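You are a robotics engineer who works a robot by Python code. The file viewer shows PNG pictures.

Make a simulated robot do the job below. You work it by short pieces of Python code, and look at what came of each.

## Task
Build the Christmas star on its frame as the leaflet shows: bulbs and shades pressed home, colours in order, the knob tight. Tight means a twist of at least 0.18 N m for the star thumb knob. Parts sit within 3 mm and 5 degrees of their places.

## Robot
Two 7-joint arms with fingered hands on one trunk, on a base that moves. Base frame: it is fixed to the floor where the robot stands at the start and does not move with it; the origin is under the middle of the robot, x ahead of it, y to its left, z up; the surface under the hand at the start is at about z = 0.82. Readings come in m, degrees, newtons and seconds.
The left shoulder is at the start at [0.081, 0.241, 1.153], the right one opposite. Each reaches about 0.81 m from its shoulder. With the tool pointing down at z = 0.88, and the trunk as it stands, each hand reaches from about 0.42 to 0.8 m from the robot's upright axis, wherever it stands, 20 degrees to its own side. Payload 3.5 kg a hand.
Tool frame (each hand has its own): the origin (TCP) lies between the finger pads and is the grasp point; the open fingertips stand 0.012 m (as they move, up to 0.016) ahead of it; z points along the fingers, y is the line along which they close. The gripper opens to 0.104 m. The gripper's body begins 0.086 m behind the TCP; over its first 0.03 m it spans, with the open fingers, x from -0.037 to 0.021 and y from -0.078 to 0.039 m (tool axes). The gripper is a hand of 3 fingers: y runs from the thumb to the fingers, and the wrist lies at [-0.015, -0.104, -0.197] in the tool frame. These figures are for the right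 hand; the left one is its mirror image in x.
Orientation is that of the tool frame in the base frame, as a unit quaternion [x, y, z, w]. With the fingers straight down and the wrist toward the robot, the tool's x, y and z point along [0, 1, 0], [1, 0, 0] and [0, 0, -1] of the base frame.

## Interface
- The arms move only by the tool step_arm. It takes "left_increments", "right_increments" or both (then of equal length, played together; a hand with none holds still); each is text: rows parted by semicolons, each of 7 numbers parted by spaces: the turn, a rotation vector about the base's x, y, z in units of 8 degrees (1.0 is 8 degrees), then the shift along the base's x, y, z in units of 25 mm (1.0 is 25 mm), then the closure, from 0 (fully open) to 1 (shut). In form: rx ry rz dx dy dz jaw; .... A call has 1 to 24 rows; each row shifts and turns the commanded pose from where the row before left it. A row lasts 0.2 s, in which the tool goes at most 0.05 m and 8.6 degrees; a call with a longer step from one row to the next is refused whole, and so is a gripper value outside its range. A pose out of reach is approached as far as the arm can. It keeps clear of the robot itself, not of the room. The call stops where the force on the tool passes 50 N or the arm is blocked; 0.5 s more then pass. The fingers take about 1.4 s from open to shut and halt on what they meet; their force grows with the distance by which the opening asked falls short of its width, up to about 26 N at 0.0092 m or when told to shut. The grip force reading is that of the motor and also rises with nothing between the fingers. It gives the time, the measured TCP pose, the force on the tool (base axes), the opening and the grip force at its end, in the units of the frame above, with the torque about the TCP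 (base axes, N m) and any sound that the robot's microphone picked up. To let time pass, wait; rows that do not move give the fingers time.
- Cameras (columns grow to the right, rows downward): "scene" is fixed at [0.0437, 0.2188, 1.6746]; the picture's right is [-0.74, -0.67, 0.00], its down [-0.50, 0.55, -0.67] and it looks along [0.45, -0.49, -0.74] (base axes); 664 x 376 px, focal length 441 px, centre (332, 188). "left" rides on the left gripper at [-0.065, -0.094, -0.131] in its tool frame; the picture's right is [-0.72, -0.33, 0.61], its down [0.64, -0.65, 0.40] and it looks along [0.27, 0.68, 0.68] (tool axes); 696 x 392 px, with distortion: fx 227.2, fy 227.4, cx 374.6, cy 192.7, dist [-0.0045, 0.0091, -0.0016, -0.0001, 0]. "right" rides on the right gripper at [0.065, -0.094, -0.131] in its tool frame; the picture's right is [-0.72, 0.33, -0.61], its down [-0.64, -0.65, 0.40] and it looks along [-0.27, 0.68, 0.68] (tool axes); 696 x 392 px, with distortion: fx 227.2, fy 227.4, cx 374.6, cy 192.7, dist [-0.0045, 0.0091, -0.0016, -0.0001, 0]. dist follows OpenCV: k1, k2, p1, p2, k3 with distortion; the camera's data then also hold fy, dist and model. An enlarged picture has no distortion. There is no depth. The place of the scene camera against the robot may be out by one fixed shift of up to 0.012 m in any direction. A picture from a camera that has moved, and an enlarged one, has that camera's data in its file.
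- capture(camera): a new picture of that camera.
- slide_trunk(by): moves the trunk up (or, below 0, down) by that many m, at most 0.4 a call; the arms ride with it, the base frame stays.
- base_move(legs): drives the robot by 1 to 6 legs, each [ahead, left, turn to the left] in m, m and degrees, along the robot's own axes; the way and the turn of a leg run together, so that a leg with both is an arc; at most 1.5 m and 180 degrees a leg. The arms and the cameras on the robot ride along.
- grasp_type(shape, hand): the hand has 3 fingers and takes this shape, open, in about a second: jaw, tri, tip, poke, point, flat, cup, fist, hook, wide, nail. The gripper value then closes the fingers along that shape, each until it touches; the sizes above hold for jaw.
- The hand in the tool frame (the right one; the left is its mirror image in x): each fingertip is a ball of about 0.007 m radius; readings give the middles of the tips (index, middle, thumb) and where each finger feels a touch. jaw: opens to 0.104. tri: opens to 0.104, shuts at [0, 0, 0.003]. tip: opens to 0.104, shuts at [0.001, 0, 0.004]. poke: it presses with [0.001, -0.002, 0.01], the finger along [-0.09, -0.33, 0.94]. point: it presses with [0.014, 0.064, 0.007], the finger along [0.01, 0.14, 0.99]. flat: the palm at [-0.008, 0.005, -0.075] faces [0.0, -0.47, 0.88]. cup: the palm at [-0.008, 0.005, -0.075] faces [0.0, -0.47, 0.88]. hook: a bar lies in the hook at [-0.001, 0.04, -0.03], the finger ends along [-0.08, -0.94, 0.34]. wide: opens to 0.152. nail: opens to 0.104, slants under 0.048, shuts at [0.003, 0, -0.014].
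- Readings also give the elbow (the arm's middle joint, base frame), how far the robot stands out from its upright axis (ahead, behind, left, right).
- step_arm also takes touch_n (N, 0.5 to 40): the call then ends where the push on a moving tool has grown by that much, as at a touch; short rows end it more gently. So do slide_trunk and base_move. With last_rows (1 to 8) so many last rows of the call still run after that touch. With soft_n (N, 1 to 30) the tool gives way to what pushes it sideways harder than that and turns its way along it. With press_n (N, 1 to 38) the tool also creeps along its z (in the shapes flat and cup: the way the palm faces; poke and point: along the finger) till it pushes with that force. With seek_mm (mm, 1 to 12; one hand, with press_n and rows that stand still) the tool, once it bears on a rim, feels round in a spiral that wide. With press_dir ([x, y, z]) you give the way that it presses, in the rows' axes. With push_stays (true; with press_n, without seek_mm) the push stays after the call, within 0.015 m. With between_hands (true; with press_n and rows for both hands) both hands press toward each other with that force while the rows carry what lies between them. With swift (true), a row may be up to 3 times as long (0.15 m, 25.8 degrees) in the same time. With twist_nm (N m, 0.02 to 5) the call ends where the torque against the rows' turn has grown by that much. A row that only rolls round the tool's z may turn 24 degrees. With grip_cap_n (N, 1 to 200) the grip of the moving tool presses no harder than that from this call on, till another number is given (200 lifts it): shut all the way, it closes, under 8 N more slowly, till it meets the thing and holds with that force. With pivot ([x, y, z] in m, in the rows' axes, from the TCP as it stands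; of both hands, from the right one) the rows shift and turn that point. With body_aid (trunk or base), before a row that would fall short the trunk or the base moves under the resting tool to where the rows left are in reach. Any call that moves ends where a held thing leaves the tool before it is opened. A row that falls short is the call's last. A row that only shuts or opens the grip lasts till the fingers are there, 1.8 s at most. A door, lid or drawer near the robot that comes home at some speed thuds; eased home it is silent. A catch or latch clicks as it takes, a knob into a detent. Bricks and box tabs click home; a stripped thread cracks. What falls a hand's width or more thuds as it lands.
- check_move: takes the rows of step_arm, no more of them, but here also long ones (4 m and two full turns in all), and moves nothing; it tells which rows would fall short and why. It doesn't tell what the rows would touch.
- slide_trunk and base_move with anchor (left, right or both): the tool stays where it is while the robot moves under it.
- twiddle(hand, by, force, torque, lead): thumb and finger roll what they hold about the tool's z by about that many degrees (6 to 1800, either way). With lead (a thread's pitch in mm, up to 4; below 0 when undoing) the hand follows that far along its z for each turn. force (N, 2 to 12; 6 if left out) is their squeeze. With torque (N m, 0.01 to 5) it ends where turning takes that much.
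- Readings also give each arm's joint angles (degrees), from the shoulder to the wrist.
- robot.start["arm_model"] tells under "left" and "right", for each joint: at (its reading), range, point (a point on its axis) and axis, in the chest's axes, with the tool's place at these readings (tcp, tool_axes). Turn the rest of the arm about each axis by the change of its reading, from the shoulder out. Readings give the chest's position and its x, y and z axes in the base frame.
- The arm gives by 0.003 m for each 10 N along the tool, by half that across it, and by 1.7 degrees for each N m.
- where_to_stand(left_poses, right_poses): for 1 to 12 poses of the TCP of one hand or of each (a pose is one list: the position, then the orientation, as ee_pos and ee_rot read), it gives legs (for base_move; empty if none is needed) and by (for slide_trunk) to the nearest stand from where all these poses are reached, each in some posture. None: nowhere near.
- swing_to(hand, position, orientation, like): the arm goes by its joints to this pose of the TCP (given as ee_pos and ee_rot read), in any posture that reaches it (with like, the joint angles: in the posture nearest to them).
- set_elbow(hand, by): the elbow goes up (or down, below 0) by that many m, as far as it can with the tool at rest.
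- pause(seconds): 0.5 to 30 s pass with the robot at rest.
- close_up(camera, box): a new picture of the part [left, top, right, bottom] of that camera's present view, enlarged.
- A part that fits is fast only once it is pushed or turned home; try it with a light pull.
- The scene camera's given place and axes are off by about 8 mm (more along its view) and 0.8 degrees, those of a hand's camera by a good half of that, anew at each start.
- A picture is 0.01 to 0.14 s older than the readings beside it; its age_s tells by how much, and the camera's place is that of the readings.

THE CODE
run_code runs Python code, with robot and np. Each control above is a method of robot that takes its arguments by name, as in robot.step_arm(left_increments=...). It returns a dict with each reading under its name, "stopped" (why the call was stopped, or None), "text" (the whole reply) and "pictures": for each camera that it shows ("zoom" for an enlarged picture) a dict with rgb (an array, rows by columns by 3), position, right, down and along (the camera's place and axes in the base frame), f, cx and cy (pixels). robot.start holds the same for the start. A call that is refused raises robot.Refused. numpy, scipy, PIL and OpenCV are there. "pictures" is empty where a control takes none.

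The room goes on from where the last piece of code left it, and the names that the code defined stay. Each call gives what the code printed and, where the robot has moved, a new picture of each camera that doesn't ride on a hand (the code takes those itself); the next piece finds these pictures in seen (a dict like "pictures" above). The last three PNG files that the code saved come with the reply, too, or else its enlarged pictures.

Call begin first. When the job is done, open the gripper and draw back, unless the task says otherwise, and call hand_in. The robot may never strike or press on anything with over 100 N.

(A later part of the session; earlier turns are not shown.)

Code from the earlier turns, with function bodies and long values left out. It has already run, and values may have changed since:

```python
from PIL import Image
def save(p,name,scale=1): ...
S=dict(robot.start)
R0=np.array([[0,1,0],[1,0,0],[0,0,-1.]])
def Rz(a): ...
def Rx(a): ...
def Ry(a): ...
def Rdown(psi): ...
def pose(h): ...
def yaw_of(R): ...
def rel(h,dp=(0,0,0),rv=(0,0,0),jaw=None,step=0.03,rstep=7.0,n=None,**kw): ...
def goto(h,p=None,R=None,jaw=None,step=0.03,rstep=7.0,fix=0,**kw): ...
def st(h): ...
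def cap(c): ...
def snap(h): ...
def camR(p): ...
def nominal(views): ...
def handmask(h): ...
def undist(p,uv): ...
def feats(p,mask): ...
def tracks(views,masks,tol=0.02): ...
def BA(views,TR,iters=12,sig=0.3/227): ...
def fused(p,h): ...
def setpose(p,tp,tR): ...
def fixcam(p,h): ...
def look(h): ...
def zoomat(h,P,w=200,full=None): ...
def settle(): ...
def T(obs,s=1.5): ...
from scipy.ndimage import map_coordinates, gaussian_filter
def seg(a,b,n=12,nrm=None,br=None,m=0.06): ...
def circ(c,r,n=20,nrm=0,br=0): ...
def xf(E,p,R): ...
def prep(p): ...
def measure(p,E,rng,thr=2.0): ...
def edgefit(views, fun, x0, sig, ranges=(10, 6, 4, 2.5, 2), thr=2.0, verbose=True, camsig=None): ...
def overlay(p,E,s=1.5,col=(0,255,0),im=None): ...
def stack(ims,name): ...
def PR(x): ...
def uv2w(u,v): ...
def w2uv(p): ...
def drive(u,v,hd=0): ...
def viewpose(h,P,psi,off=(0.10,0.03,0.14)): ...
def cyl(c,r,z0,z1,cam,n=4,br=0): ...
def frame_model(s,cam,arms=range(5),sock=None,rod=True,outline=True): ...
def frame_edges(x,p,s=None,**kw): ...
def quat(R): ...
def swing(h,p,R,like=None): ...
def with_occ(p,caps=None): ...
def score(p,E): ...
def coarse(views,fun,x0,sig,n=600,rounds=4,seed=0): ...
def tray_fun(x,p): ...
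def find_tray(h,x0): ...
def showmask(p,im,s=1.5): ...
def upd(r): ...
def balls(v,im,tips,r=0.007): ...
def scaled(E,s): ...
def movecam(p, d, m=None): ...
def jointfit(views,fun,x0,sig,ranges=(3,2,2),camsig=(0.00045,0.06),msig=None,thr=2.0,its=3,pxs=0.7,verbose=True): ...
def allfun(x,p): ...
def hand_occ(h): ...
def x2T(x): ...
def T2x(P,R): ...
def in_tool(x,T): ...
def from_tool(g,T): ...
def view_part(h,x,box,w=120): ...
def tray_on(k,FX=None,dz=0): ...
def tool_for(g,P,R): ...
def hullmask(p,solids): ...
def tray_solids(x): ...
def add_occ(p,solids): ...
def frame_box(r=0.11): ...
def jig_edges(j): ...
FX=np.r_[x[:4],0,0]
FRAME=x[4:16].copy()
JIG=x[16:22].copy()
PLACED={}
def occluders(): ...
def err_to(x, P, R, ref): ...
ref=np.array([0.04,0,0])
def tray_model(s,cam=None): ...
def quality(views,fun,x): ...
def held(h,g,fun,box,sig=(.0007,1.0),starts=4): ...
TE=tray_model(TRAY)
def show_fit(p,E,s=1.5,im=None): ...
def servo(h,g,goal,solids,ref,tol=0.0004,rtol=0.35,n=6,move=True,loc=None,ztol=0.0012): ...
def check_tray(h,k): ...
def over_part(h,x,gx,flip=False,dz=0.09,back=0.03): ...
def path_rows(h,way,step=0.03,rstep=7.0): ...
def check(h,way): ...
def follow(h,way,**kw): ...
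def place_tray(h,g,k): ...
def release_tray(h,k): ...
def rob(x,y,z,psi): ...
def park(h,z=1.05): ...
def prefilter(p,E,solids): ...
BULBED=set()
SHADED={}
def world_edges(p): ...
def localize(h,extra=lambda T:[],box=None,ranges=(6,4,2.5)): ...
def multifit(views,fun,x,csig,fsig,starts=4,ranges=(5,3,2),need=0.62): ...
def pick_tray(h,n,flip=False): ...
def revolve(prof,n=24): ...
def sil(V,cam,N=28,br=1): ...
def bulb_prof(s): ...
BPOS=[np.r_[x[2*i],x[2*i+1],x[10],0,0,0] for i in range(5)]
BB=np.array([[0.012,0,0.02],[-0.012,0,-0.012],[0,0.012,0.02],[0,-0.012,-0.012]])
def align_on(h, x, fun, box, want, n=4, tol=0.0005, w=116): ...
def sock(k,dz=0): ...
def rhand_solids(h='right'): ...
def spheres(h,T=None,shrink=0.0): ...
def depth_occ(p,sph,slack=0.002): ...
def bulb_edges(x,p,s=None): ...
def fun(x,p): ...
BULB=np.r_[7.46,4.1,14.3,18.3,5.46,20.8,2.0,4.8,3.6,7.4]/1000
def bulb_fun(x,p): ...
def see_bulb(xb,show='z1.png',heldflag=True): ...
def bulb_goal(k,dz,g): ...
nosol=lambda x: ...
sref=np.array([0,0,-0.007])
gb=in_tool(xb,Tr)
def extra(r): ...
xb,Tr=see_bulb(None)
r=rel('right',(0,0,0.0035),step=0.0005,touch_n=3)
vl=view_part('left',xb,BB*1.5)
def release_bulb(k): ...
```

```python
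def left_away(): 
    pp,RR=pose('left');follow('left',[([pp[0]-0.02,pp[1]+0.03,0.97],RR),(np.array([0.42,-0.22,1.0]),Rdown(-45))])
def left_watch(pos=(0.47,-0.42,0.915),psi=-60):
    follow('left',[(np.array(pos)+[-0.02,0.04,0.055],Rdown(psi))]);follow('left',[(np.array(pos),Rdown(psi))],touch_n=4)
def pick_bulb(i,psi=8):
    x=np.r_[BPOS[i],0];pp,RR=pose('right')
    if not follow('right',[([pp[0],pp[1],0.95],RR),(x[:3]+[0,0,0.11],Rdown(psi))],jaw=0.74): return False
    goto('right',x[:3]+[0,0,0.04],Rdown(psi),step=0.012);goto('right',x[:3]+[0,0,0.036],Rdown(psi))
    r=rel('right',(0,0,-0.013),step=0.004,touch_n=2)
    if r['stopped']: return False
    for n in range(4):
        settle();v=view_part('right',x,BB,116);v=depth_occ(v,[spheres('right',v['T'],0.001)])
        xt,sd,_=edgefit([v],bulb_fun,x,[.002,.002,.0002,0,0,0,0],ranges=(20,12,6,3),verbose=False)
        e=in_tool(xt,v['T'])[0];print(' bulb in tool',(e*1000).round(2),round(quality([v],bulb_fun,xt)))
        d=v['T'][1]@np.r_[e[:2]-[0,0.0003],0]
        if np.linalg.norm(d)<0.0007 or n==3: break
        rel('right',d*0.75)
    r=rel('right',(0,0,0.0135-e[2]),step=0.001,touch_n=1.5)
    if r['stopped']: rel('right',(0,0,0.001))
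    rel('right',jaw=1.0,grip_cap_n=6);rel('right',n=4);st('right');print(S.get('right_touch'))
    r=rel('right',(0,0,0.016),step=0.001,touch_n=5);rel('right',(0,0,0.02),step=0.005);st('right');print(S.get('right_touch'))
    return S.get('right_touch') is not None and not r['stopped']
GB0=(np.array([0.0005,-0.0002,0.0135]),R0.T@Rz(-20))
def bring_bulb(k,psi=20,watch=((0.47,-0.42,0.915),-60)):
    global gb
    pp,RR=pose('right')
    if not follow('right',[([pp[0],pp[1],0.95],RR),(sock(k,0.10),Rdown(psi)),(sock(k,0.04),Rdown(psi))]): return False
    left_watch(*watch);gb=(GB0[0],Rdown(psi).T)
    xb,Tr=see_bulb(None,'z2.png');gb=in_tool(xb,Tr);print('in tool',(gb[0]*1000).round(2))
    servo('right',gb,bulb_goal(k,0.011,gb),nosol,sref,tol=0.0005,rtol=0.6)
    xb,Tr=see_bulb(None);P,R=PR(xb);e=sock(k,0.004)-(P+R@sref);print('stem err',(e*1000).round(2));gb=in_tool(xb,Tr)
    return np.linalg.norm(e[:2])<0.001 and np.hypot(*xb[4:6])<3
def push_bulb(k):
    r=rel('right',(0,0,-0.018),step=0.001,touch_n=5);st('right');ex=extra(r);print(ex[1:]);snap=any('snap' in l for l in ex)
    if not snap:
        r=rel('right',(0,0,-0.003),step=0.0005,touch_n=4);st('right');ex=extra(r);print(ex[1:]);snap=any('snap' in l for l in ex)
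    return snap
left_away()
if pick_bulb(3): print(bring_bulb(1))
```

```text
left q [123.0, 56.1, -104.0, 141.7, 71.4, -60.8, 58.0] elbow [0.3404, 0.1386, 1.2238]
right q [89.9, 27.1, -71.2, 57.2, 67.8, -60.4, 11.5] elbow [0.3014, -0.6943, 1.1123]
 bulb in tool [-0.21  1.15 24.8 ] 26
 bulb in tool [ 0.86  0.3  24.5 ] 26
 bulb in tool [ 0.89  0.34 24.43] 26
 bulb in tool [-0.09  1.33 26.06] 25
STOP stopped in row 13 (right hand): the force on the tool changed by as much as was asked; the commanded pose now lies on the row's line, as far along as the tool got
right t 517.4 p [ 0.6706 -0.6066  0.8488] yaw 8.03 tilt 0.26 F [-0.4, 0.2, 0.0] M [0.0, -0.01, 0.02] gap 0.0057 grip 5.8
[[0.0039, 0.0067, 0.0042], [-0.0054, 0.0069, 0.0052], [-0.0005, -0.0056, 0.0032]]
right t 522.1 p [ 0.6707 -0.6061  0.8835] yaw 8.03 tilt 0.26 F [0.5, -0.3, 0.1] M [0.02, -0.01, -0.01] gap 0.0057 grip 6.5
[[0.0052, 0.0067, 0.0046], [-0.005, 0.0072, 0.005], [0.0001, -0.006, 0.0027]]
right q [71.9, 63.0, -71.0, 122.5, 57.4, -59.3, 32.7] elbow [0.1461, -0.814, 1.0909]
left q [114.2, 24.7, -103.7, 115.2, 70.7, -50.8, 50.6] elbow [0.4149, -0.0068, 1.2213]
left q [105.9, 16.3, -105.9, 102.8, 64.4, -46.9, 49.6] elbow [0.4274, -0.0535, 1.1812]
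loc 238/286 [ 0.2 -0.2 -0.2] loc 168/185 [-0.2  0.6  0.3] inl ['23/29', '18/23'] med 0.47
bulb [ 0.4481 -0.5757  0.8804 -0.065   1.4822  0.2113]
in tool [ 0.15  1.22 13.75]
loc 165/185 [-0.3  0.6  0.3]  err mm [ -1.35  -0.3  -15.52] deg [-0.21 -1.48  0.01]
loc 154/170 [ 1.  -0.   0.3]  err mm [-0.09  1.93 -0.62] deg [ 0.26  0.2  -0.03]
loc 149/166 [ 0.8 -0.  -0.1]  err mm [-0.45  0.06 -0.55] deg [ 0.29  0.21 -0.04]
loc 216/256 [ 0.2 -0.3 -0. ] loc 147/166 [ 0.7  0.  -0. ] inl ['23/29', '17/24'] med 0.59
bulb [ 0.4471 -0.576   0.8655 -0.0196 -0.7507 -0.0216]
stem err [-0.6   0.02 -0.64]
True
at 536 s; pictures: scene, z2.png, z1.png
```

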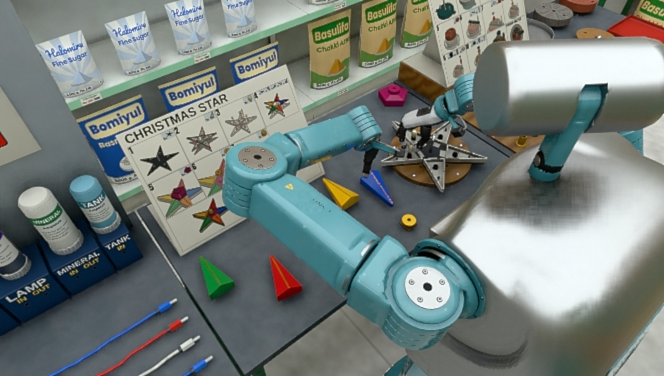

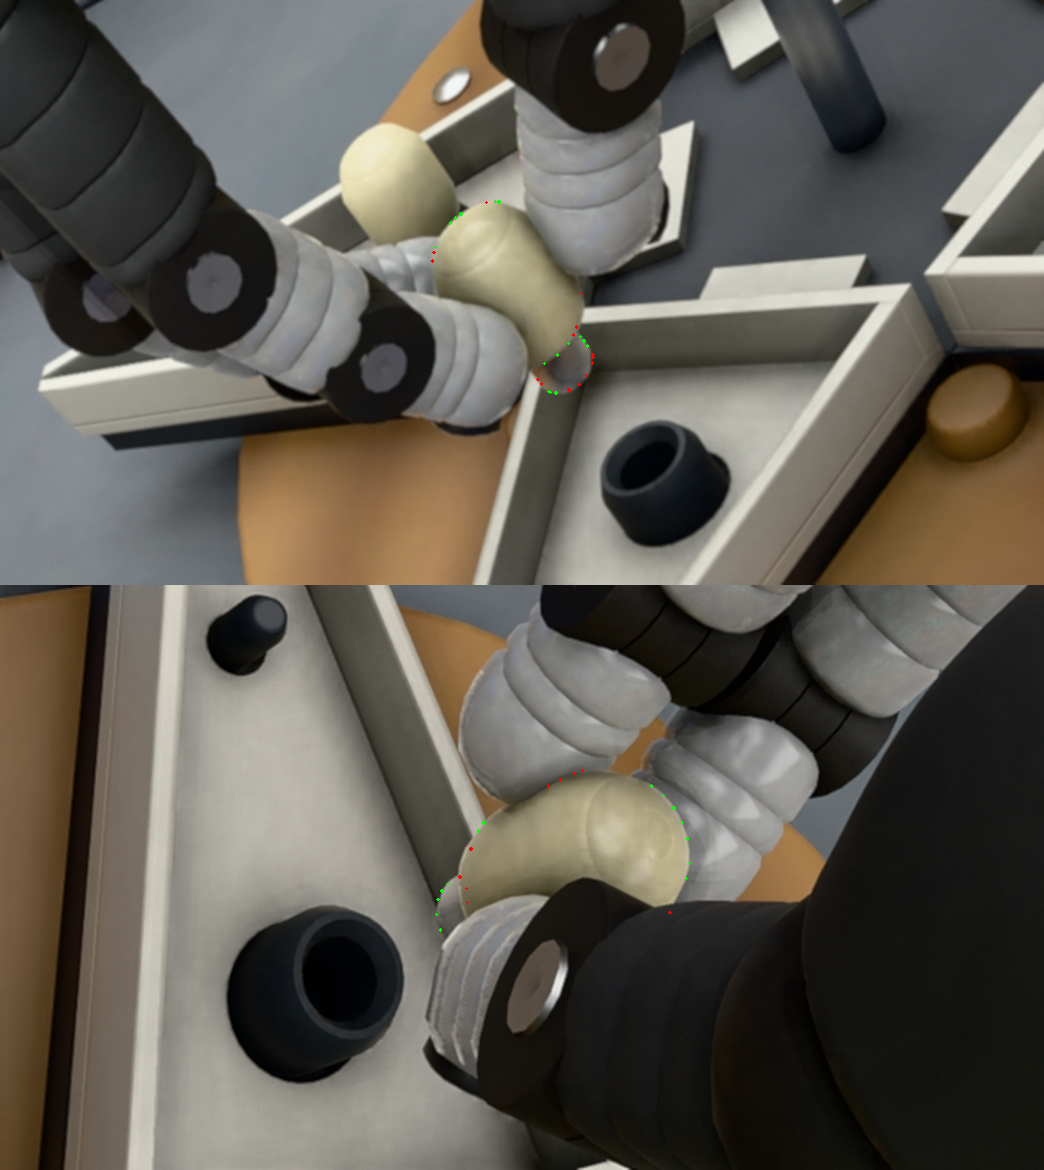

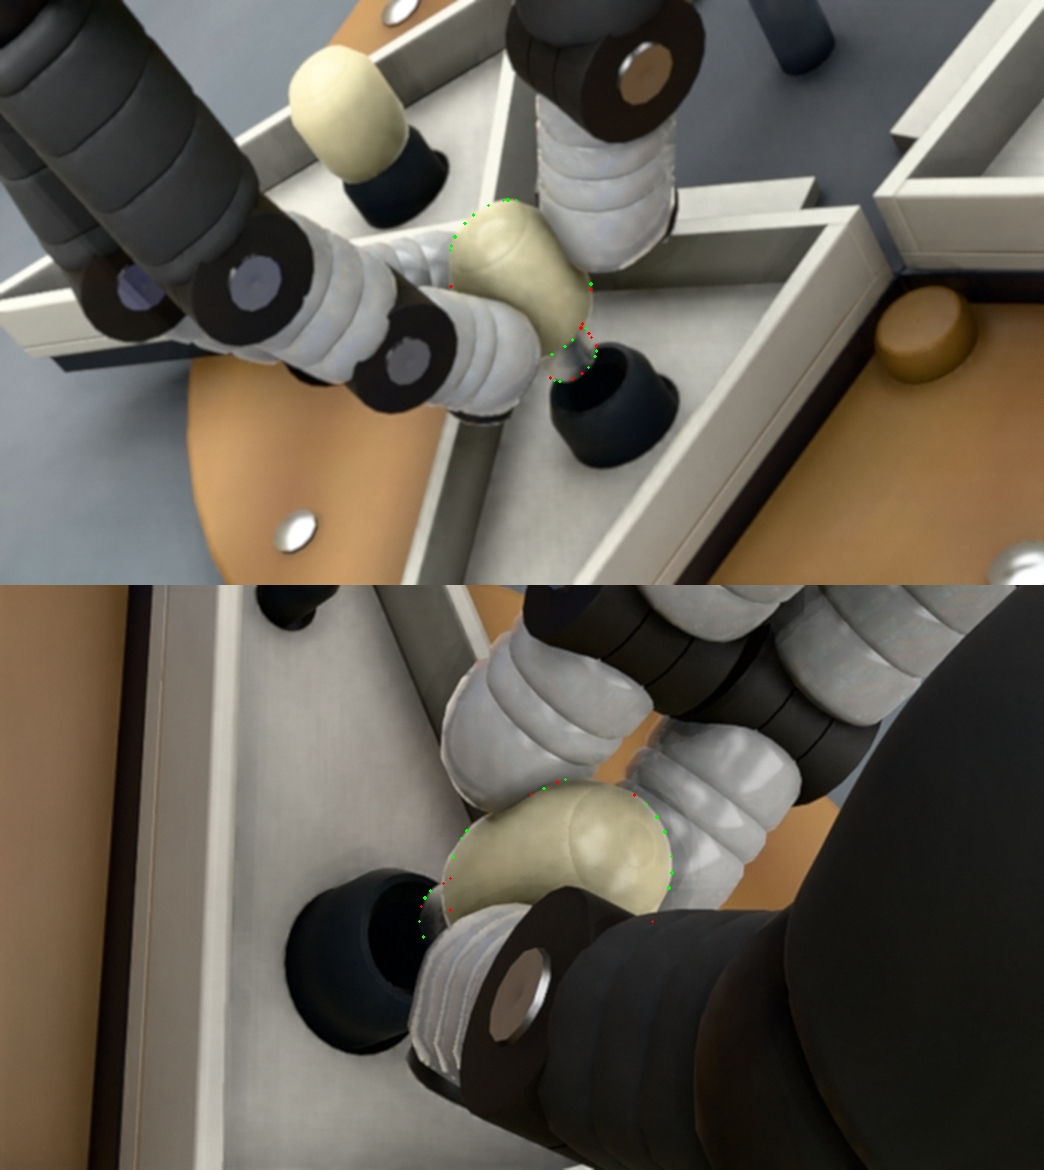

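```python
if push_bulb(1): print(S.get('right_touch'));release_bulb(1)
```

```text
STOP stopped in row 18 (right hand): the force on the tool changed by as much as was asked; the commanded pose now lies on the row's line, as far along as the tool got
right t 539.6 p [ 0.4468 -0.576   0.8648] yaw 20.05 tilt 1.39 F [-0.3, -0.5, 2.2] M [-0.01, 0.01, -0.01] gap 0.006 grip 6.0
['heard: snap', "stopped in row 18 (right hand): the force on the tool changed by as much as was asked; the commanded pose now lies on the row's line, as far along as the tool got"]
[[0.0052, 0.0064, 0.0044], [-0.0053, 0.0072, 0.0053], [-0.0013, -0.007, 0.0034]]
loc 203/270 [-0.7 -0.1 -0.7] loc 151/171 [-0.8  0.9  0.2] inl ['29/38', '23/30'] med 0.38
bulb 1 off [-1.19  0.63 -0.88] tilt [4.3 2.4]
at 544 s; pictures: scene, z2.png
```

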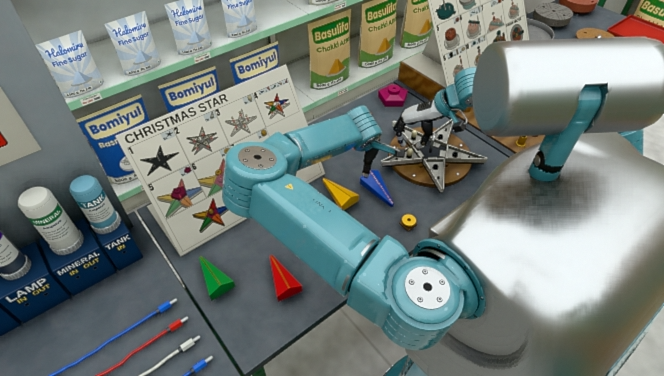

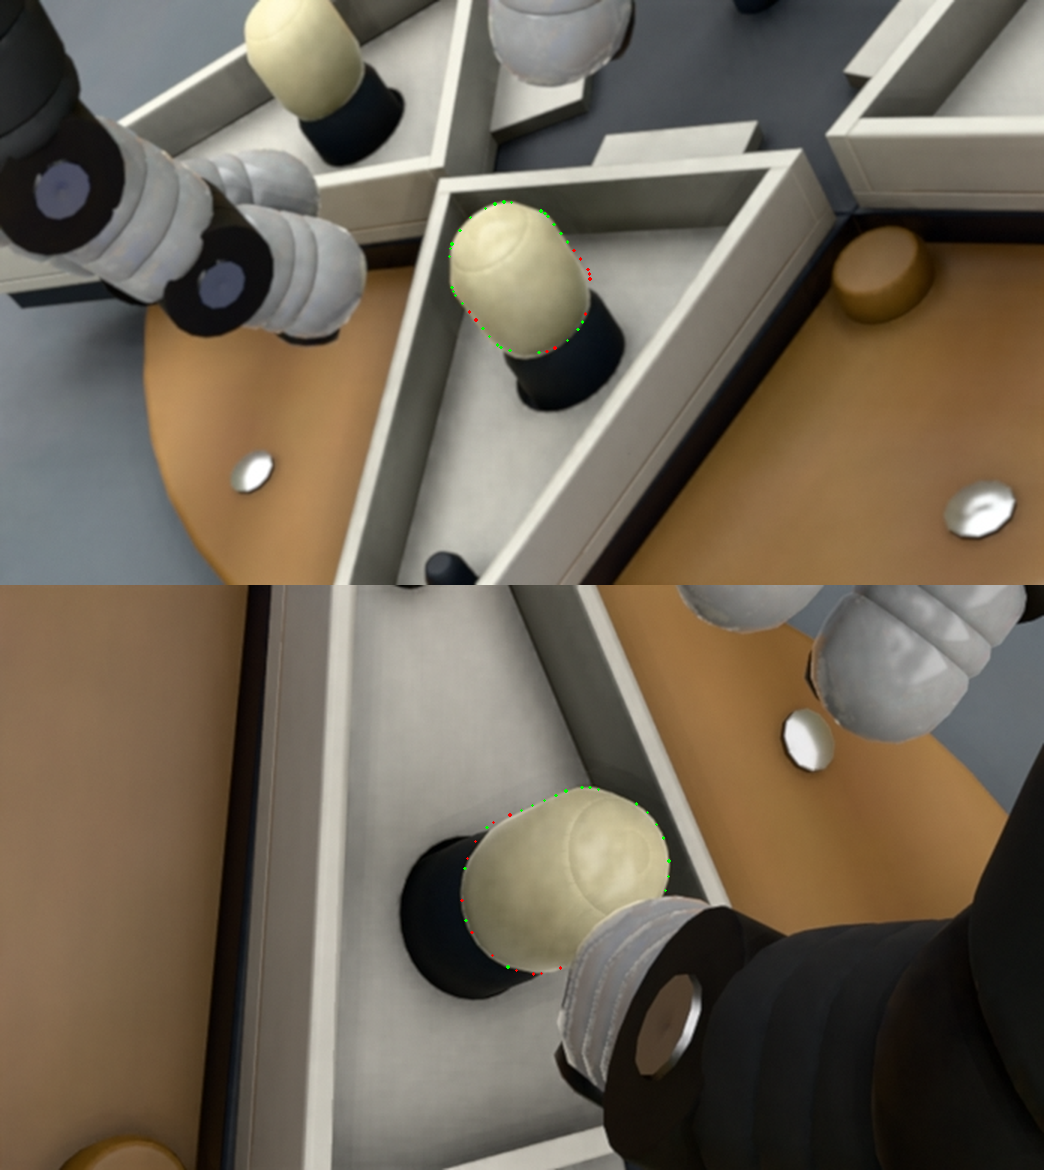

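```python
left_away()
if pick_bulb(2):
    if bring_bulb(2,psi=25,watch=((0.44,-0.40,0.915),-75)):
        if push_bulb(2): release_bulb(2)
```

```text
SHORT 0.00554436651025163 0.26777771456124083 []
right q [89.0, 22.0, -69.4, 56.5, 63.5, -62.4, 15.5] elbow [0.3121, -0.6701, 1.1166]
 bulb in tool [ 0.87 -0.55 22.16] 27
 bulb in tool [ 0.83 -0.61 22.21] 26
 bulb in tool [-0.28  0.45 22.83] 28
right t 559.9 p [ 0.6807 -0.563   0.8465] yaw 8.28 tilt 0.11 F [-2.2, 0.0, 0.2] M [0.0, 0.05, 0.03] gap 0.0057 grip 5.9
[[0.0047, 0.0062, 0.0042], [-0.0047, 0.0082, 0.0042], [-0.0005, -0.0055, 0.0033]]
right t 564.7 p [ 0.6808 -0.5618  0.8832] yaw 8.28 tilt 0.26 F [-0.1, -0.7, -0.5] M [0.0, 0.01, -0.01] gap 0.0042 grip 5.7
[[0.0054, 0.0061, 0.0041], [-0.0044, 0.008, 0.004], [-0.0011, -0.0049, 0.0039]]
right q [65.8, 77.9, -69.2, 136.5, 59.3, -53.0, 29.5] elbow [0.0726, -0.8323, 1.117]
left q [112.2, 30.5, -102.7, 119.0, 78.9, -45.9, 30.1] elbow [0.4099, 0.0208, 1.2153]
left q [105.6, 22.0, -106.2, 108.5, 72.5, -41.4, 30.7] elbow [0.4244, -0.0222, 1.1815]
loc 173/226 [-0.3 -0.   0.1] loc 152/191 [-0.5  0.6  0.1] inl ['15/28', '10/23'] med 0.64
bulb [ 0.368  -0.5887  0.8825  0.0399 -2.3683 -0.0335]
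in tool [-0.78  0.35 13.33]
loc 153/191 [-0.5  0.6  0.1]  err mm [  1.47   1.49 -17.71] deg [ 0.04  2.37 -0.13]
loc 135/168 [0.2 0.  0.3]  err mm [0.17 0.72 1.35] deg [-0.1   0.16 -0.07]
loc 138/169 [-1.3  0.1  0.3]  err mm [-0.6   1.53  0.34] deg [-0.13  0.19 -0.1 ]
loc 138/168 [-0.2  0.1  0.4]  err mm [-0.6  -0.65 -0.69] deg [-0.08  0.19 -0.1 ]
loc 133/165 [-0.5  0.1 -0.1]  err mm [0.1  0.11 0.77] deg [-0.09  0.16 -0.1 ]
loc 136/196 [-0.2 -0.4  0. ] loc 135/165 [-0.5  0.1 -0. ] inl ['12/24', '10/22'] med 0.69
bulb [ 0.371  -0.5871  0.8639  0.0058 -1.4089 -0.6463]
stem err [-1.38  0.    0.89]
at 581 s; pictures: scene, z2.png, z1.png
```

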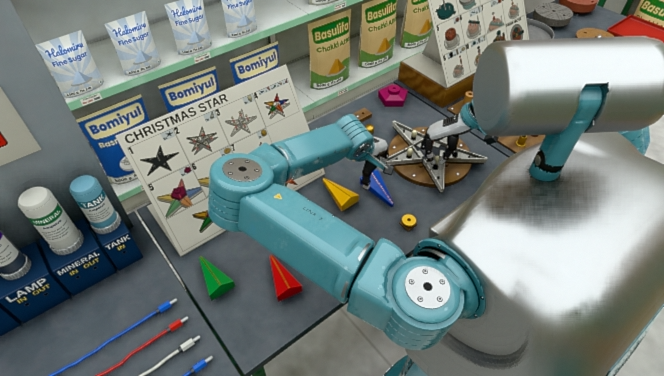

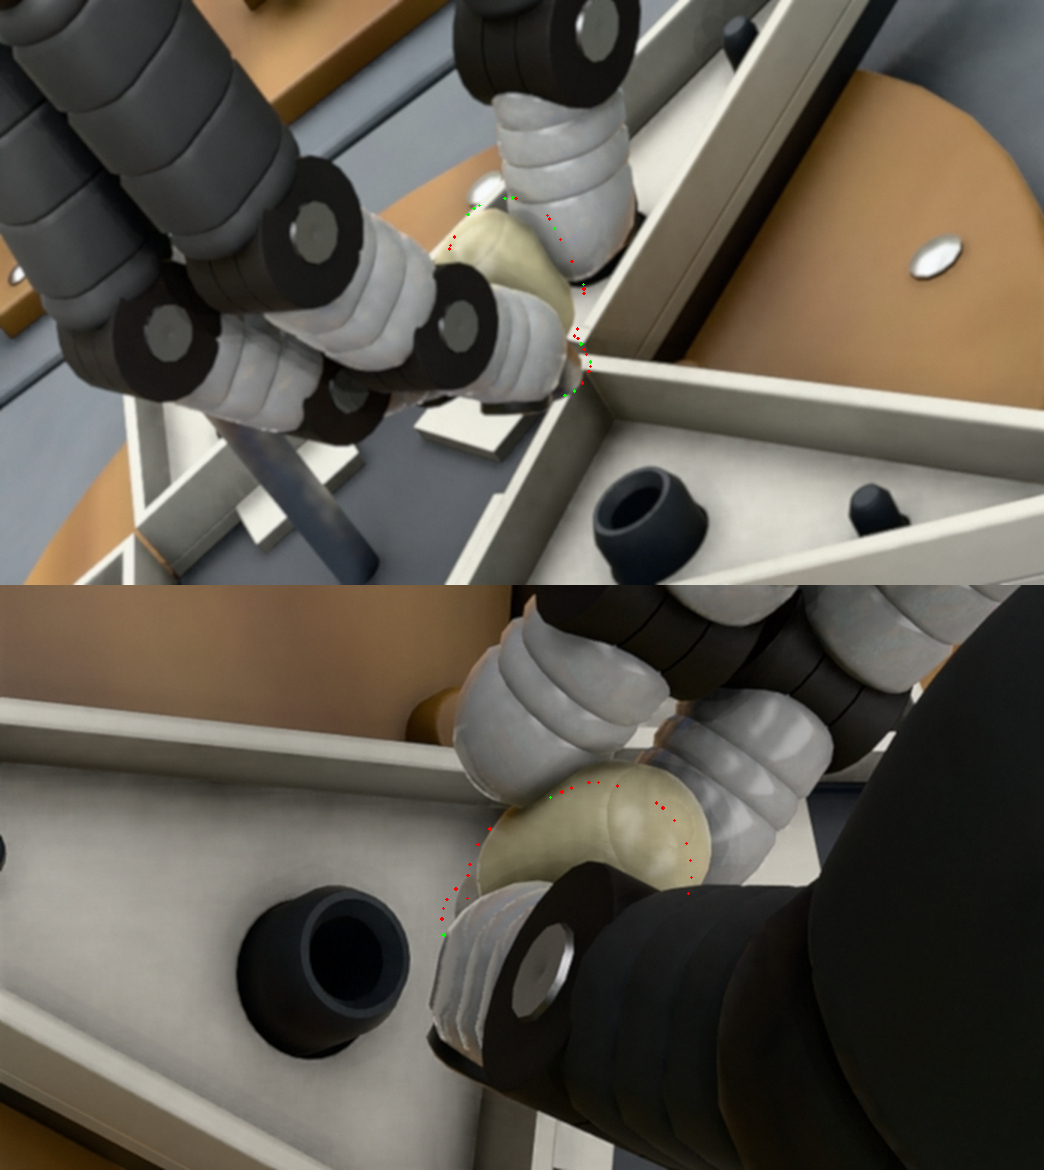

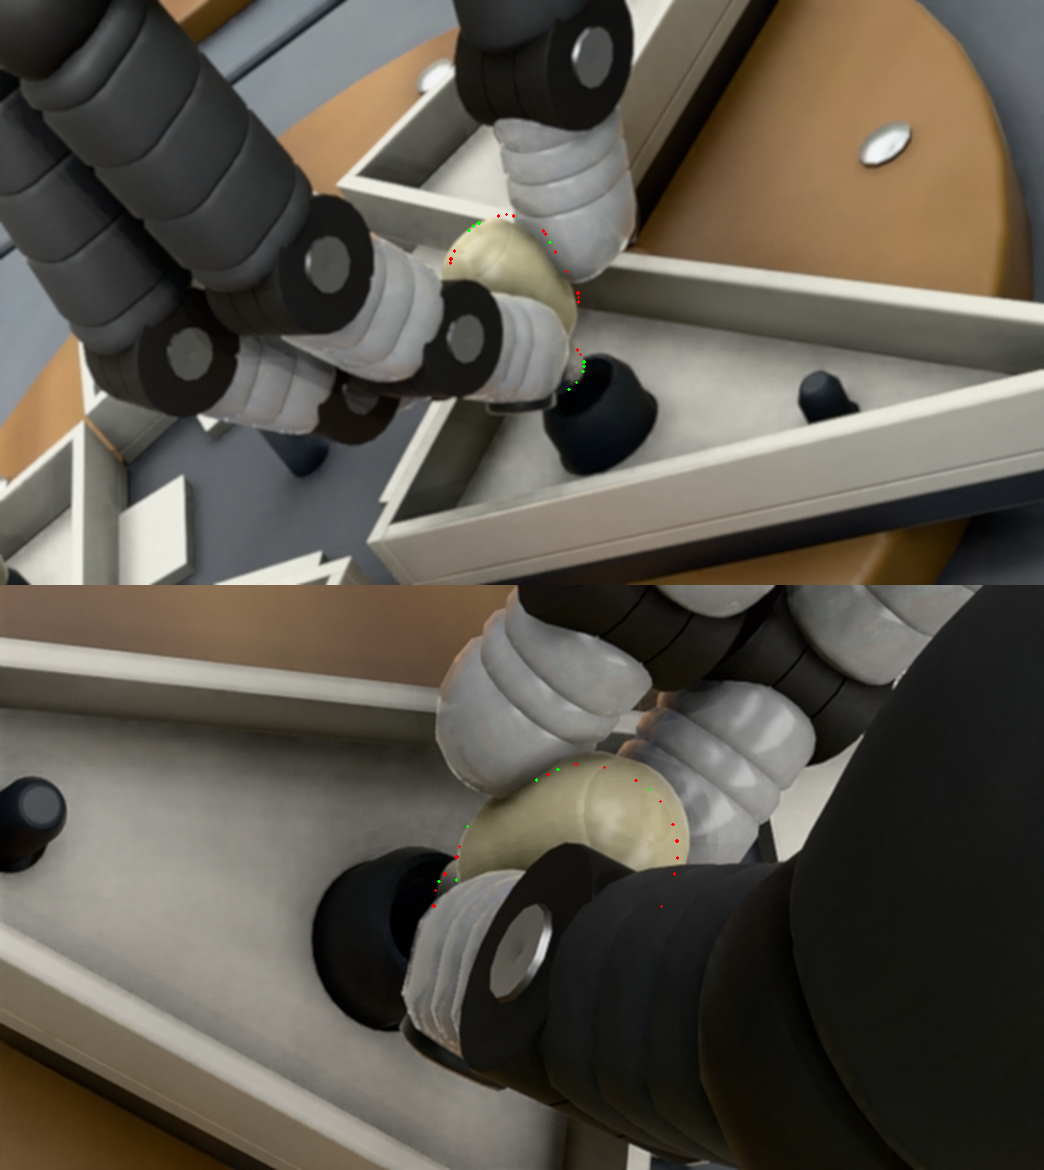

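```python
rel('right',(0,0,0.015));goto('right',None,Rdown(-3));settle();st('right')
def refit_frame(hands=('left','right'),more=[]):
    global FX
    views=list(more)
    for h in hands:
        v=with_occ(zoomat(h,frame_box(0.12)));o='left' if h=='right' else 'right'
        v=add_occ(v,rhand_solids(o)+bulb_solids());views.append(v)
    ks=[k for k in PLACED if k not in SHADED];rim=TE[TE[:,2]>0.01][::2]
    def fun(x,p):
        F=np.r_[x[:2],FX[2],x[2],0,0];P,R=PR(F)
        E=[p['_jig'],frame_edges(F,p,arms=[],sock=[])]+[xf(circ([FRAME[3],0,FRAME[6]],FRAME[5],16,0,1),P,R@Rz(72*k)) for k in range(5) if k not in BULBED]
        E+=[xf(rim,np.r_[x[3+3*i:5+3*i],PLACED[k][2]],Rz(x[5+3*i])) for i,k in enumerate(ks)]
        return np.vstack(E)
    for v in views: v['_jig']=prefilter(v,jig_edges(JIG),occluders())
    x0=np.r_[FX[[0,1,3]],np.concatenate([PLACED[k][[0,1,3]] for k in ks])]
    x,sd,vs,info=jointfit(views,fun,x0,[.0006,.0006,.4]+[.0008,.0008,.8]*len(ks),ranges=(5,3,2,2))
    print('frame moved',((x[:2]-x0[:2])*1000).round(2),round(x[2]-x0[2],2));FX=np.r_[x[:2],FX[2],x[2],0,0]
    for i,k in enumerate(ks):
        PLACED[k]=np.r_[x[3+3*i:5+3*i],PLACED[k][2],x[5+3*i],0,0];e,rv=err_to(PLACED[k],*tray_on(k),ref);print(' tray',k,((x[3+3*i:6+3*i]-x0[3+3*i:6+3*i])*[1000,1000,1]).round(2),'off',(-e*1000).round(2),round(-rv[2],2))
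    return [show_fit(p,fun(x,p)) for p in vs]
def bulb_solids():
    V=revolve([(0,0.008),(0.021,0.008)],10);return [sock(k,-0.001)+V for k in BULBED]
stack(refit_frame(),'z2.png')
def yellow(p):
    q={k:v for k,v in p.items() if k not in('_f','_g')};f=p['rgb'].astype(np.float32);s=f.sum(-1)+40
    y=np.clip((f[...,1]-f[...,2])/s*2200,-100,255)
    q['_f']=gaussian_filter(np.dstack([f*0.6,]),(0.8,0.8,0));q['_f'][...,2]=gaussian_filter(y,1.0);return q
def see_bulb(xb,show='z1.png'):
    settle();Tl,_=localize('left',lambda T:rhand_solids());Tr,_=localize('right')
    if xb is None: xb=from_tool(gb,Tr)
    sp=[spheres('right',Tr,0.001)]
    vl=yellow(depth_occ(setpose(view_part('left',xb,BB*1.5),*Tl),sp));vr=yellow(depth_occ(setpose(view_part('right',xb,BB),*Tr),sp))
    best=[]
    for s in range(4):
        x0=xb if s==0 else coarse([vl,vr],bulb_fun,xb,[.001,.001,.0007,0,2,2],n=200,seed=s)
        x,sd,vs,info=jointfit([vl,vr],bulb_fun,x0,[.001,.001,.001,0,3,3],ranges=(9,5,3,2),camsig=(0.00015,0.02),thr=1.0,verbose=False)
        best.append((quality(vs,bulb_fun,x),x,vs,info['inl']))
    best.sort(key=lambda a:-a[0]);q,x,vs,inl=best[0]
    stack([show_fit(p,bulb_fun(x,p)) for p in vs],show);print('bulb',x.round(4),[round(b[0]) for b in best],[(int(a),int(b)) for a,b in inl])
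    return x,Tr
gb=(np.array([0,0.002,0.013]),pose('right')[1].T)
xb,Tr=see_bulb(None);gb=in_tool(xb,Tr);print(gb[0])
```

```text
right t 583.3 p [ 0.3707 -0.5878  0.8928] yaw -3.08 tilt 0.23 F [0.2, 0.0, -0.9] M [0.0, -0.01, 0.03] gap 0.0054 grip 6.0
inl ['252/290', '192/251'] med 0.30
frame moved [ 0.12 -0.67] -0.24
 tray 4 [-0.02 -0.13 -0.01] off [0.47 0.93 0.2 ] 0.13
 tray 3 [-0.39 -0.11 -0.3 ] off [-0.48  0.08  0.2 ] 0.5
 tray 0 [-0.21 -0.28 -0.4 ] off [-0.67  0.41  0.2 ] 0.19
 tray 1 [ 1.35 -0.17  0.4 ] off [0.46 0.36 0.2 ] 0.24
 tray 2 [-0.14 -0.33 -0.28] off [-0.19 -0.05  0.2 ] -0.06
loc 185/219 [ 0.1 -0.1  0.6] loc 132/193 [-0.5  0.3  0. ] bulb [ 0.3719 -0.5884  0.8806 -0.0157  0.7987  1.4598] [28, 27, 27, 17] [(21, 32), (15, 23)]
[-0.00114566  0.00194464  0.01295076]
at 584 s; pictures: scene, z2.png, z1.png
```

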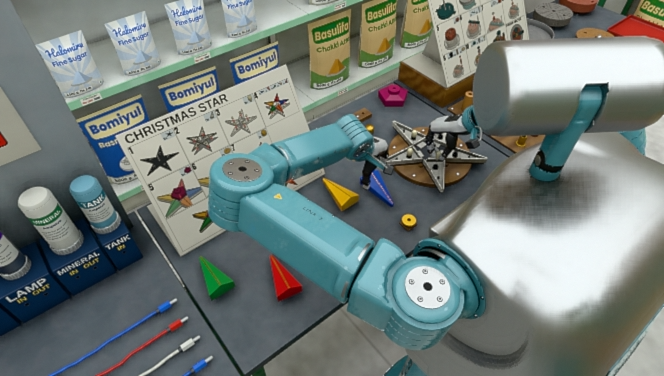

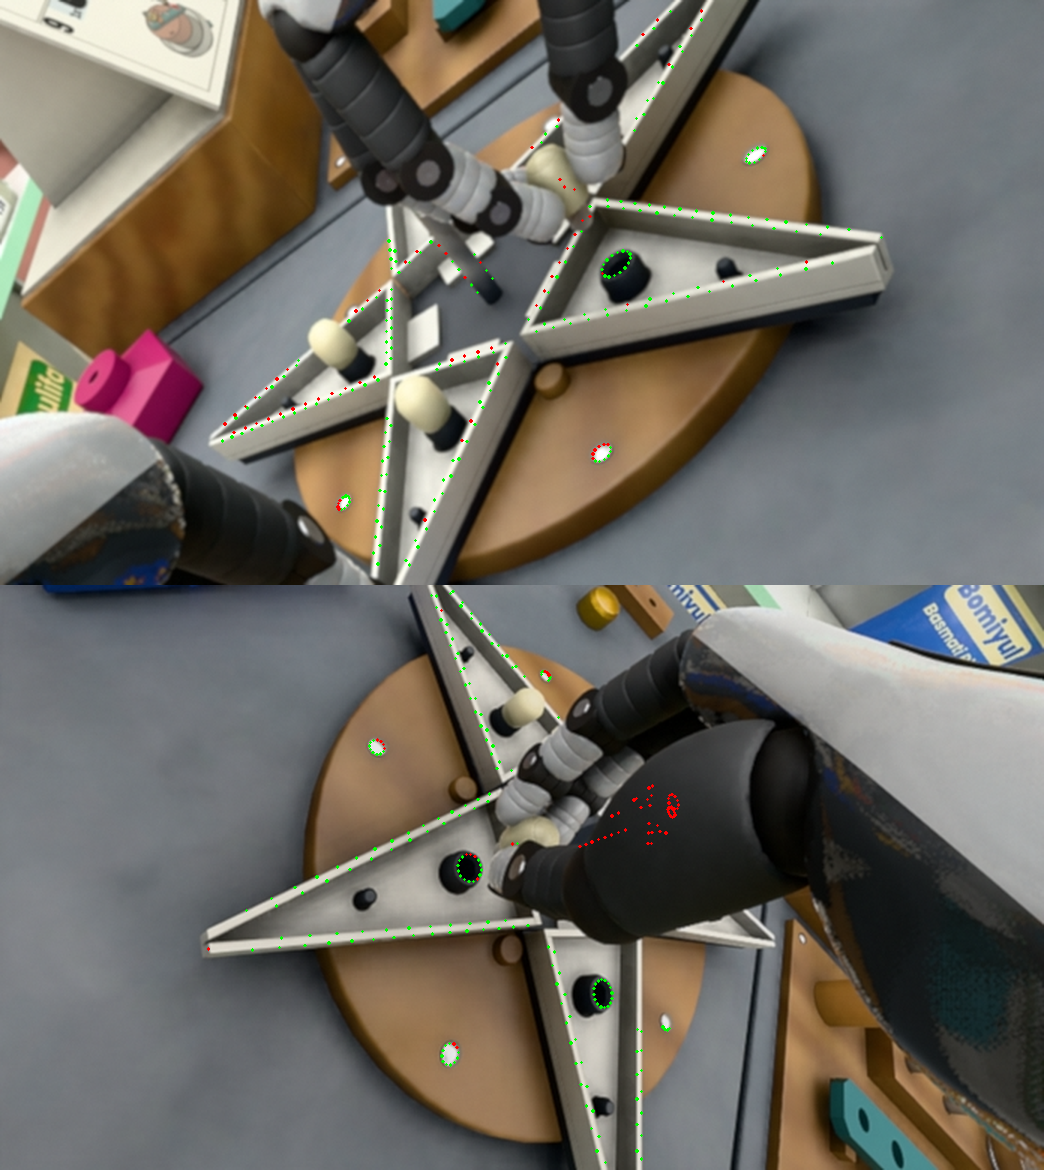

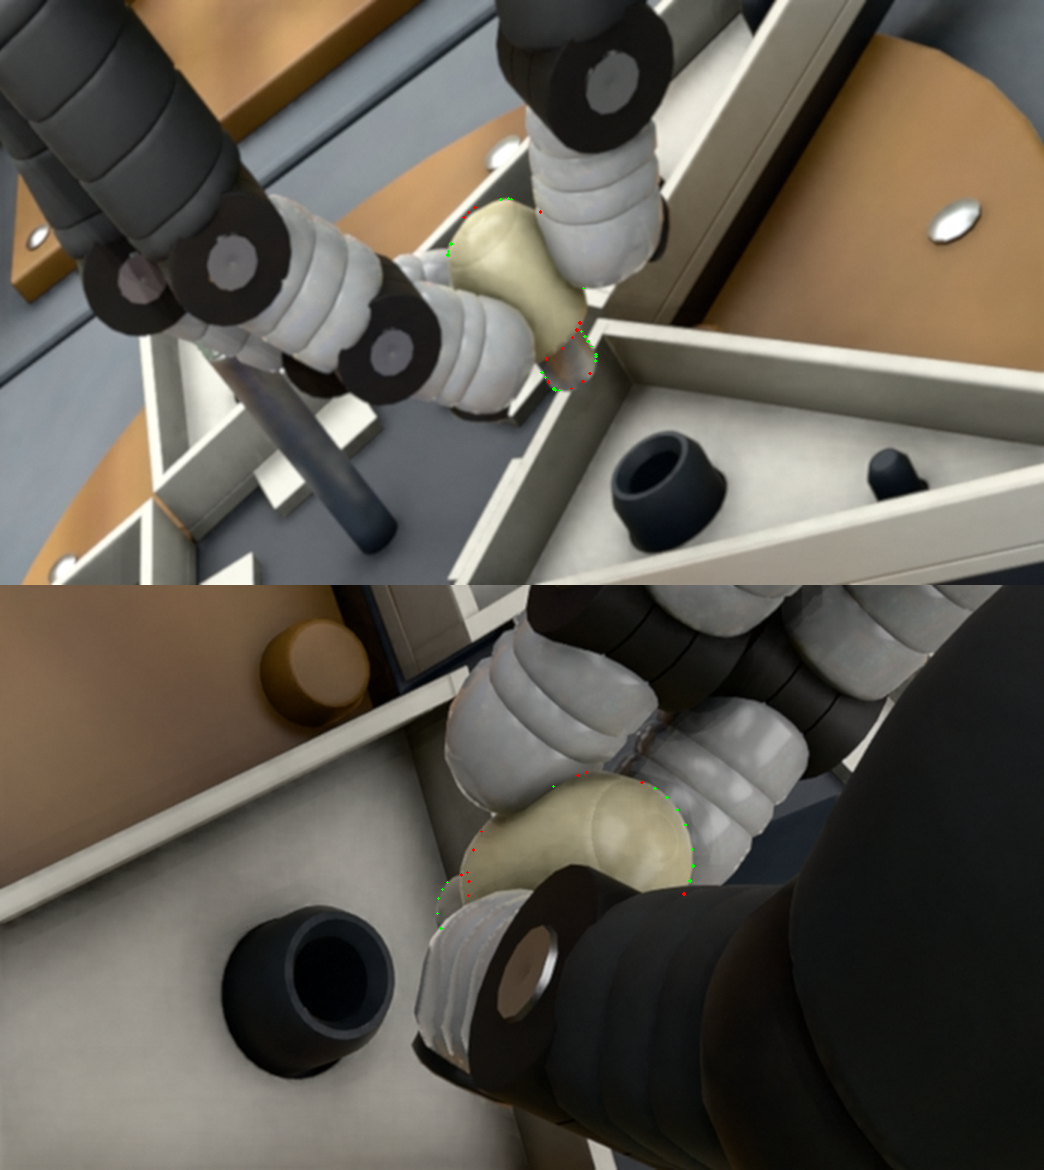

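```python
_ho=hand_occ
def hand_occ(h,_ho=_ho):
    return _ho(h)+[(np.array([0,-0.02,-0.058]),np.array([0,-0.012,-0.075]),0.021)]
def align_bulb(k):
    global gb
    for it in range(3):
        servo('right',gb,bulb_goal(k,0.011,gb),nosol,sref,tol=0.0005,rtol=0.6,n=8)
        xb,Tr=see_bulb(None);P,R=PR(xb);e=sock(k,0.004)-(P+R@sref);print('stem err',(e*1000).round(2));gb=in_tool(xb,Tr)
        if np.linalg.norm(e[:2])<0.0008 and np.hypot(*xb[4:6])<2.5: return True
    return False
if align_bulb(2):
    if push_bulb(2): release_bulb(2)
```

```text
loc 132/148 [-0.5  0.3  0.1]  err mm [ -1.68   0.6  -15.79] deg [-1.46 -0.81  0.02]
loc 89/104 [-0.3 -0.3  0.1]  err mm [ 0.37 -1.01  0.04] deg [-0.37  0.18  0.07]
loc 94/109 [-0.6 -0.5  0.7]  err mm [0.35 0.63 0.19] deg [-0.34  0.19  0.07]
loc 91/108 [-0.6 -0.5  0.7]  err mm [0.32 0.49 0.15] deg [-0.34  0.2   0.06]
loc 94/108 [-0.5 -0.7  0.9]  err mm [-0.51 -0.23  0.09] deg [-0.37  0.16  0.06]
loc 92/108 [-0.5 -0.7  0.9]  err mm [-0.4  -0.18  0.09] deg [-0.36  0.17  0.06]
loc 173/213 [ 0.1 -0.3  0.6] loc 92/108 [-0.5 -0.7  0.9] bulb [ 0.3705 -0.5871  0.8643 -0.0749  1.1178  0.109 ] [28, 27, 27, 27] [(22, 29), (16, 21)]
stem err [-0.31 -0.55  0.49]
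STOP stopped in row 18 (right hand): the force on the tool changed by as much as was asked; the commanded pose now lies on the row's line, as far along as the tool got
right t 594.1 p [ 0.3669 -0.5866  0.8652] yaw -3.23 tilt 1.26 F [0.2, 0.4, 2.4] M [-0.01, -0.02, -0.03] gap 0.0065 grip 5.8
['heard: snap', "stopped in row 18 (right hand): the force on the tool changed by as much as was asked; the commanded pose now lies on the row's line, as far along as the tool got"]
STOP stopped in row 2 (right hand): the held thing left the tool; the commanded pose is now the measured one
loc 139/210 [ 1.2 -0.2  0.8] loc 74/121 [ 0.3  0.2 -0.1] inl ['27/38', '25/31'] med 0.39
bulb 2 off [-1.    1.27 -1.22] tilt [2.7 5.1]
at 599 s; pictures: scene, z1.png, z2.png
```

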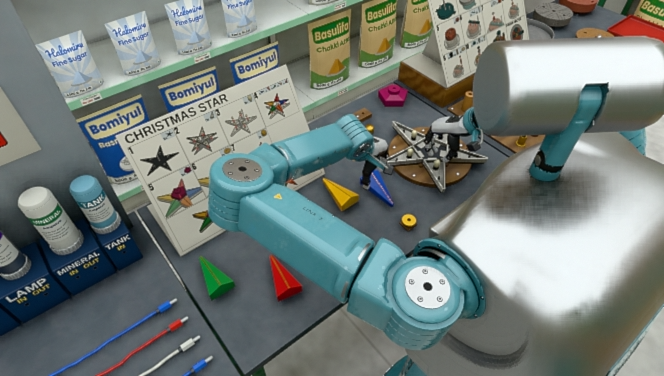

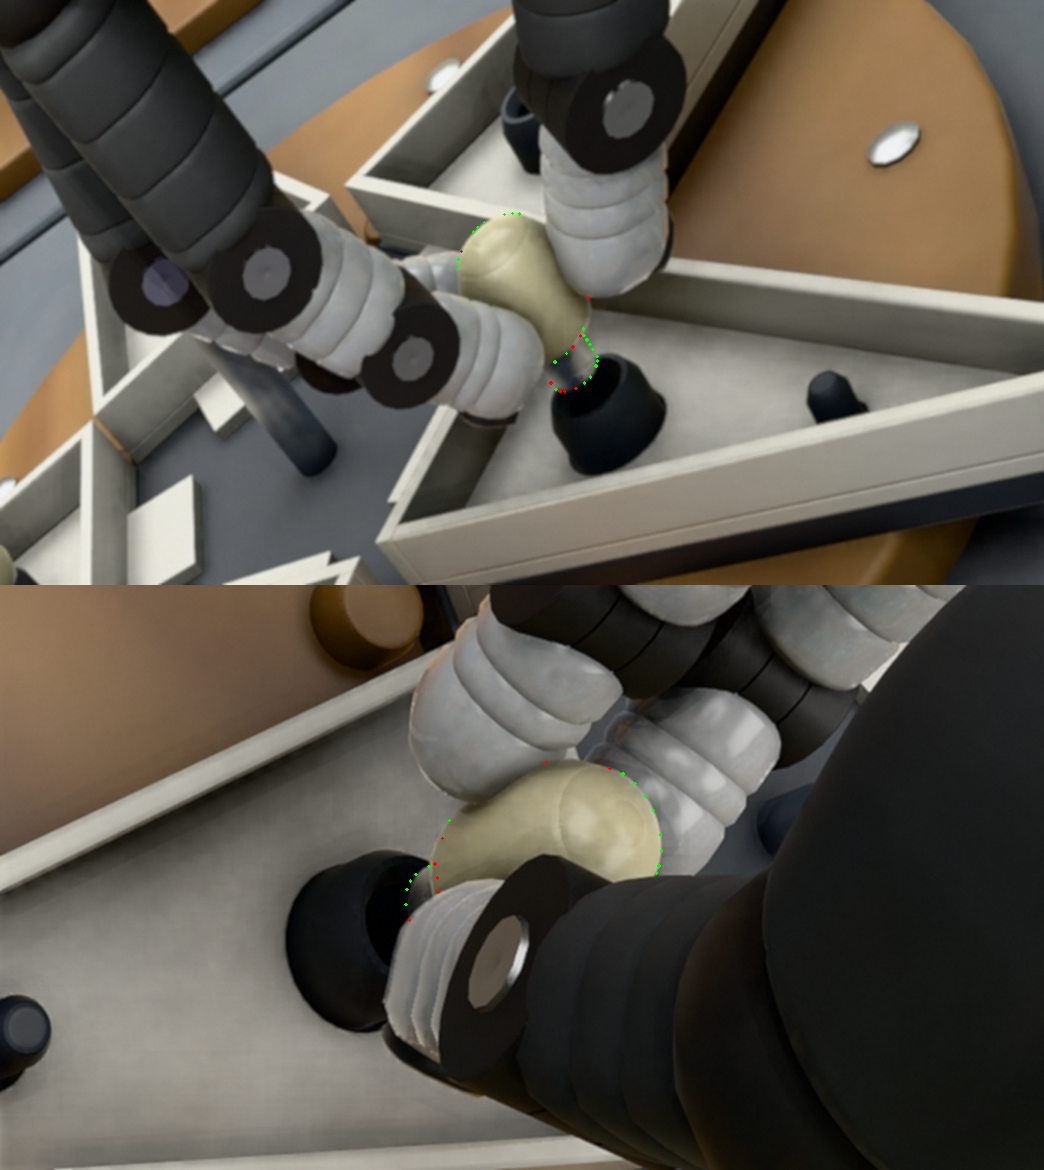

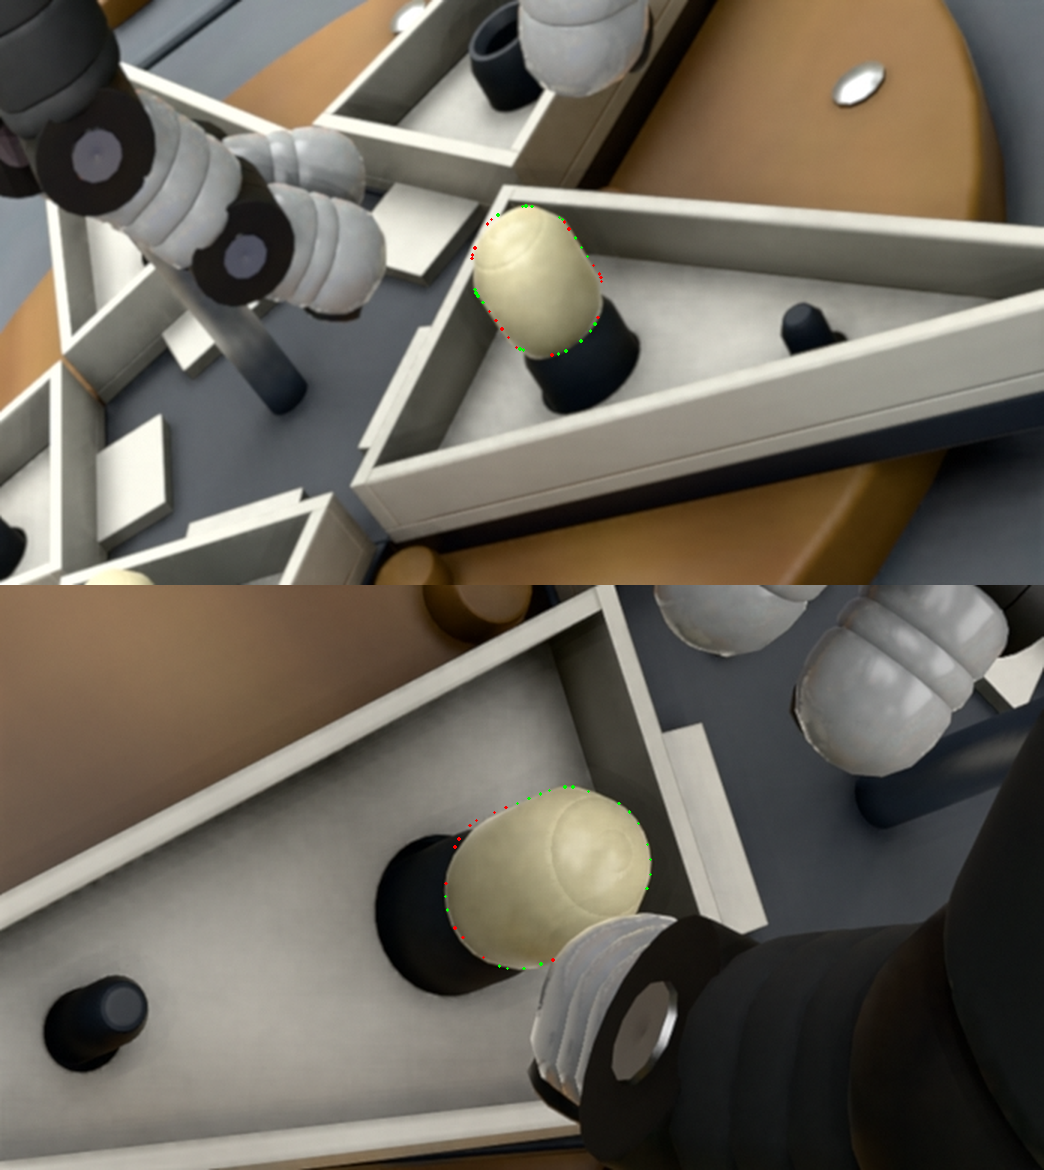

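```python
follow('right',[(pose('right')[0]+[0,0,0.07],pose('right')[1])])
SB=[]
def bulb_views(h,ks):
    settle();o='left' if h=='right' else 'right';T_,_=localize(h,lambda T:rhand_solids(o));out=[]
    for k in ks:
        v=setpose(view_part(h,np.r_[sock(k,-0.005),0,0,0],BB,116),*T_);v=yellow(depth_occ(v,[spheres(h,T_),spheres(o)]));v['k']=k;out.append(v)
    return out
for pos,psi in [((0.50,-0.72,0.93),75),((0.36,-0.72,0.93),20)]:
    follow('right',[(np.array([pos[0],pos[1],0.97]),Rdown(psi)),(np.array(pos),Rdown(psi))]);SB+=bulb_views('right',[0,1,2])
SB+=bulb_views('left',[0,1,2])
def bulb_prof(s):
    r,h1,h2,h3,r3,H,r4,r0=s
    return [(0,r0),(h1,r),(h2,r),(h3,r3),(H,r4)]
def fun(x,p):
    k=p['k'];P=sock(k)+np.r_[x[9+4*k:11+4*k],x[8]];R=Ry(x[11+4*k])@Rx(x[12+4*k]);c=R.T@(p['position']-P)
    return np.vstack([bulb_edges(np.r_[P,0,x[11+4*k:13+4*k],0],p,np.r_[x[:8],BULB[8:]]),cyl(sock(k)[:2]+x[9+4*k:11+4*k],FRAME[4],FX[2]+0.003,FX[2]+0.010,p['position'],6,1)])
x0=np.r_[BULB[:8],-0.001,np.zeros(12)]
x,sd,vs,info=jointfit(SB,fun,x0,[.001]*8+[.001]+[.0007,.0007,3,3]*3,ranges=(10,7,5,3,2),camsig=(0.0003,0.02),thr=1.0)
print((x[:9]*1000).round(2));print((x[9:].reshape(3,4)*[1000,1000,1,1]).round(2));print((sd[9:].reshape(3,4)*[1000,1000,1,1]).round(2))
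ims=[show_fit(p,fun(x,p)).crop((330,100,730,500)) for p in vs]
o=Image.new('RGB',(1200,1200))
for i,im in enumerate(ims): o.paste(im,(400*(i%3),400*(i//3)))
o.save('z1.png')
```

```text
SHORT 0.07009999999999994 0.0 ['right hand out of reach, approached as far as the arm can: row 1 (row 1: joint 4 at its end (1 is at the shoulder); short by 0.024 m and 0.0 degrees)']
right q [82.2, 49.8, -61.4, 60.0, 108.9, -89.0, -76.4] elbow [0.2144, -0.7794, 1.1024]
loc 251/313 [ 0.7 -1.1  0.3] right q [64.8, 96.1, -62.5, 124.4, 88.8, -44.7, -0.3] elbow [-0.002, -0.8362, 1.1693]
loc 217/289 [ 0.  -0.4  0.2] loc 222/308 [ 1.3 -0.1  1.1] inl ['42/50', '45/50', '43/50', '48/50', '46/50', '44/50', '41/50', '48/50', '47/50'] med 0.28
[ 7.47  6.41 13.63 17.56  5.51 19.98  1.54  6.5  -0.74]
[[-0.15  0.52 -0.1  -0.67]
 [-0.32  0.53 -0.32  0.27]
 [-0.29  0.12  0.18 -0.94]]
[[0.19 0.17 0.28 0.27]
 [0.18 0.17 0.22 0.26]
 [0.16 0.17 0.16 0.26]]
at 607 s; pictures: scene, z1.png
```

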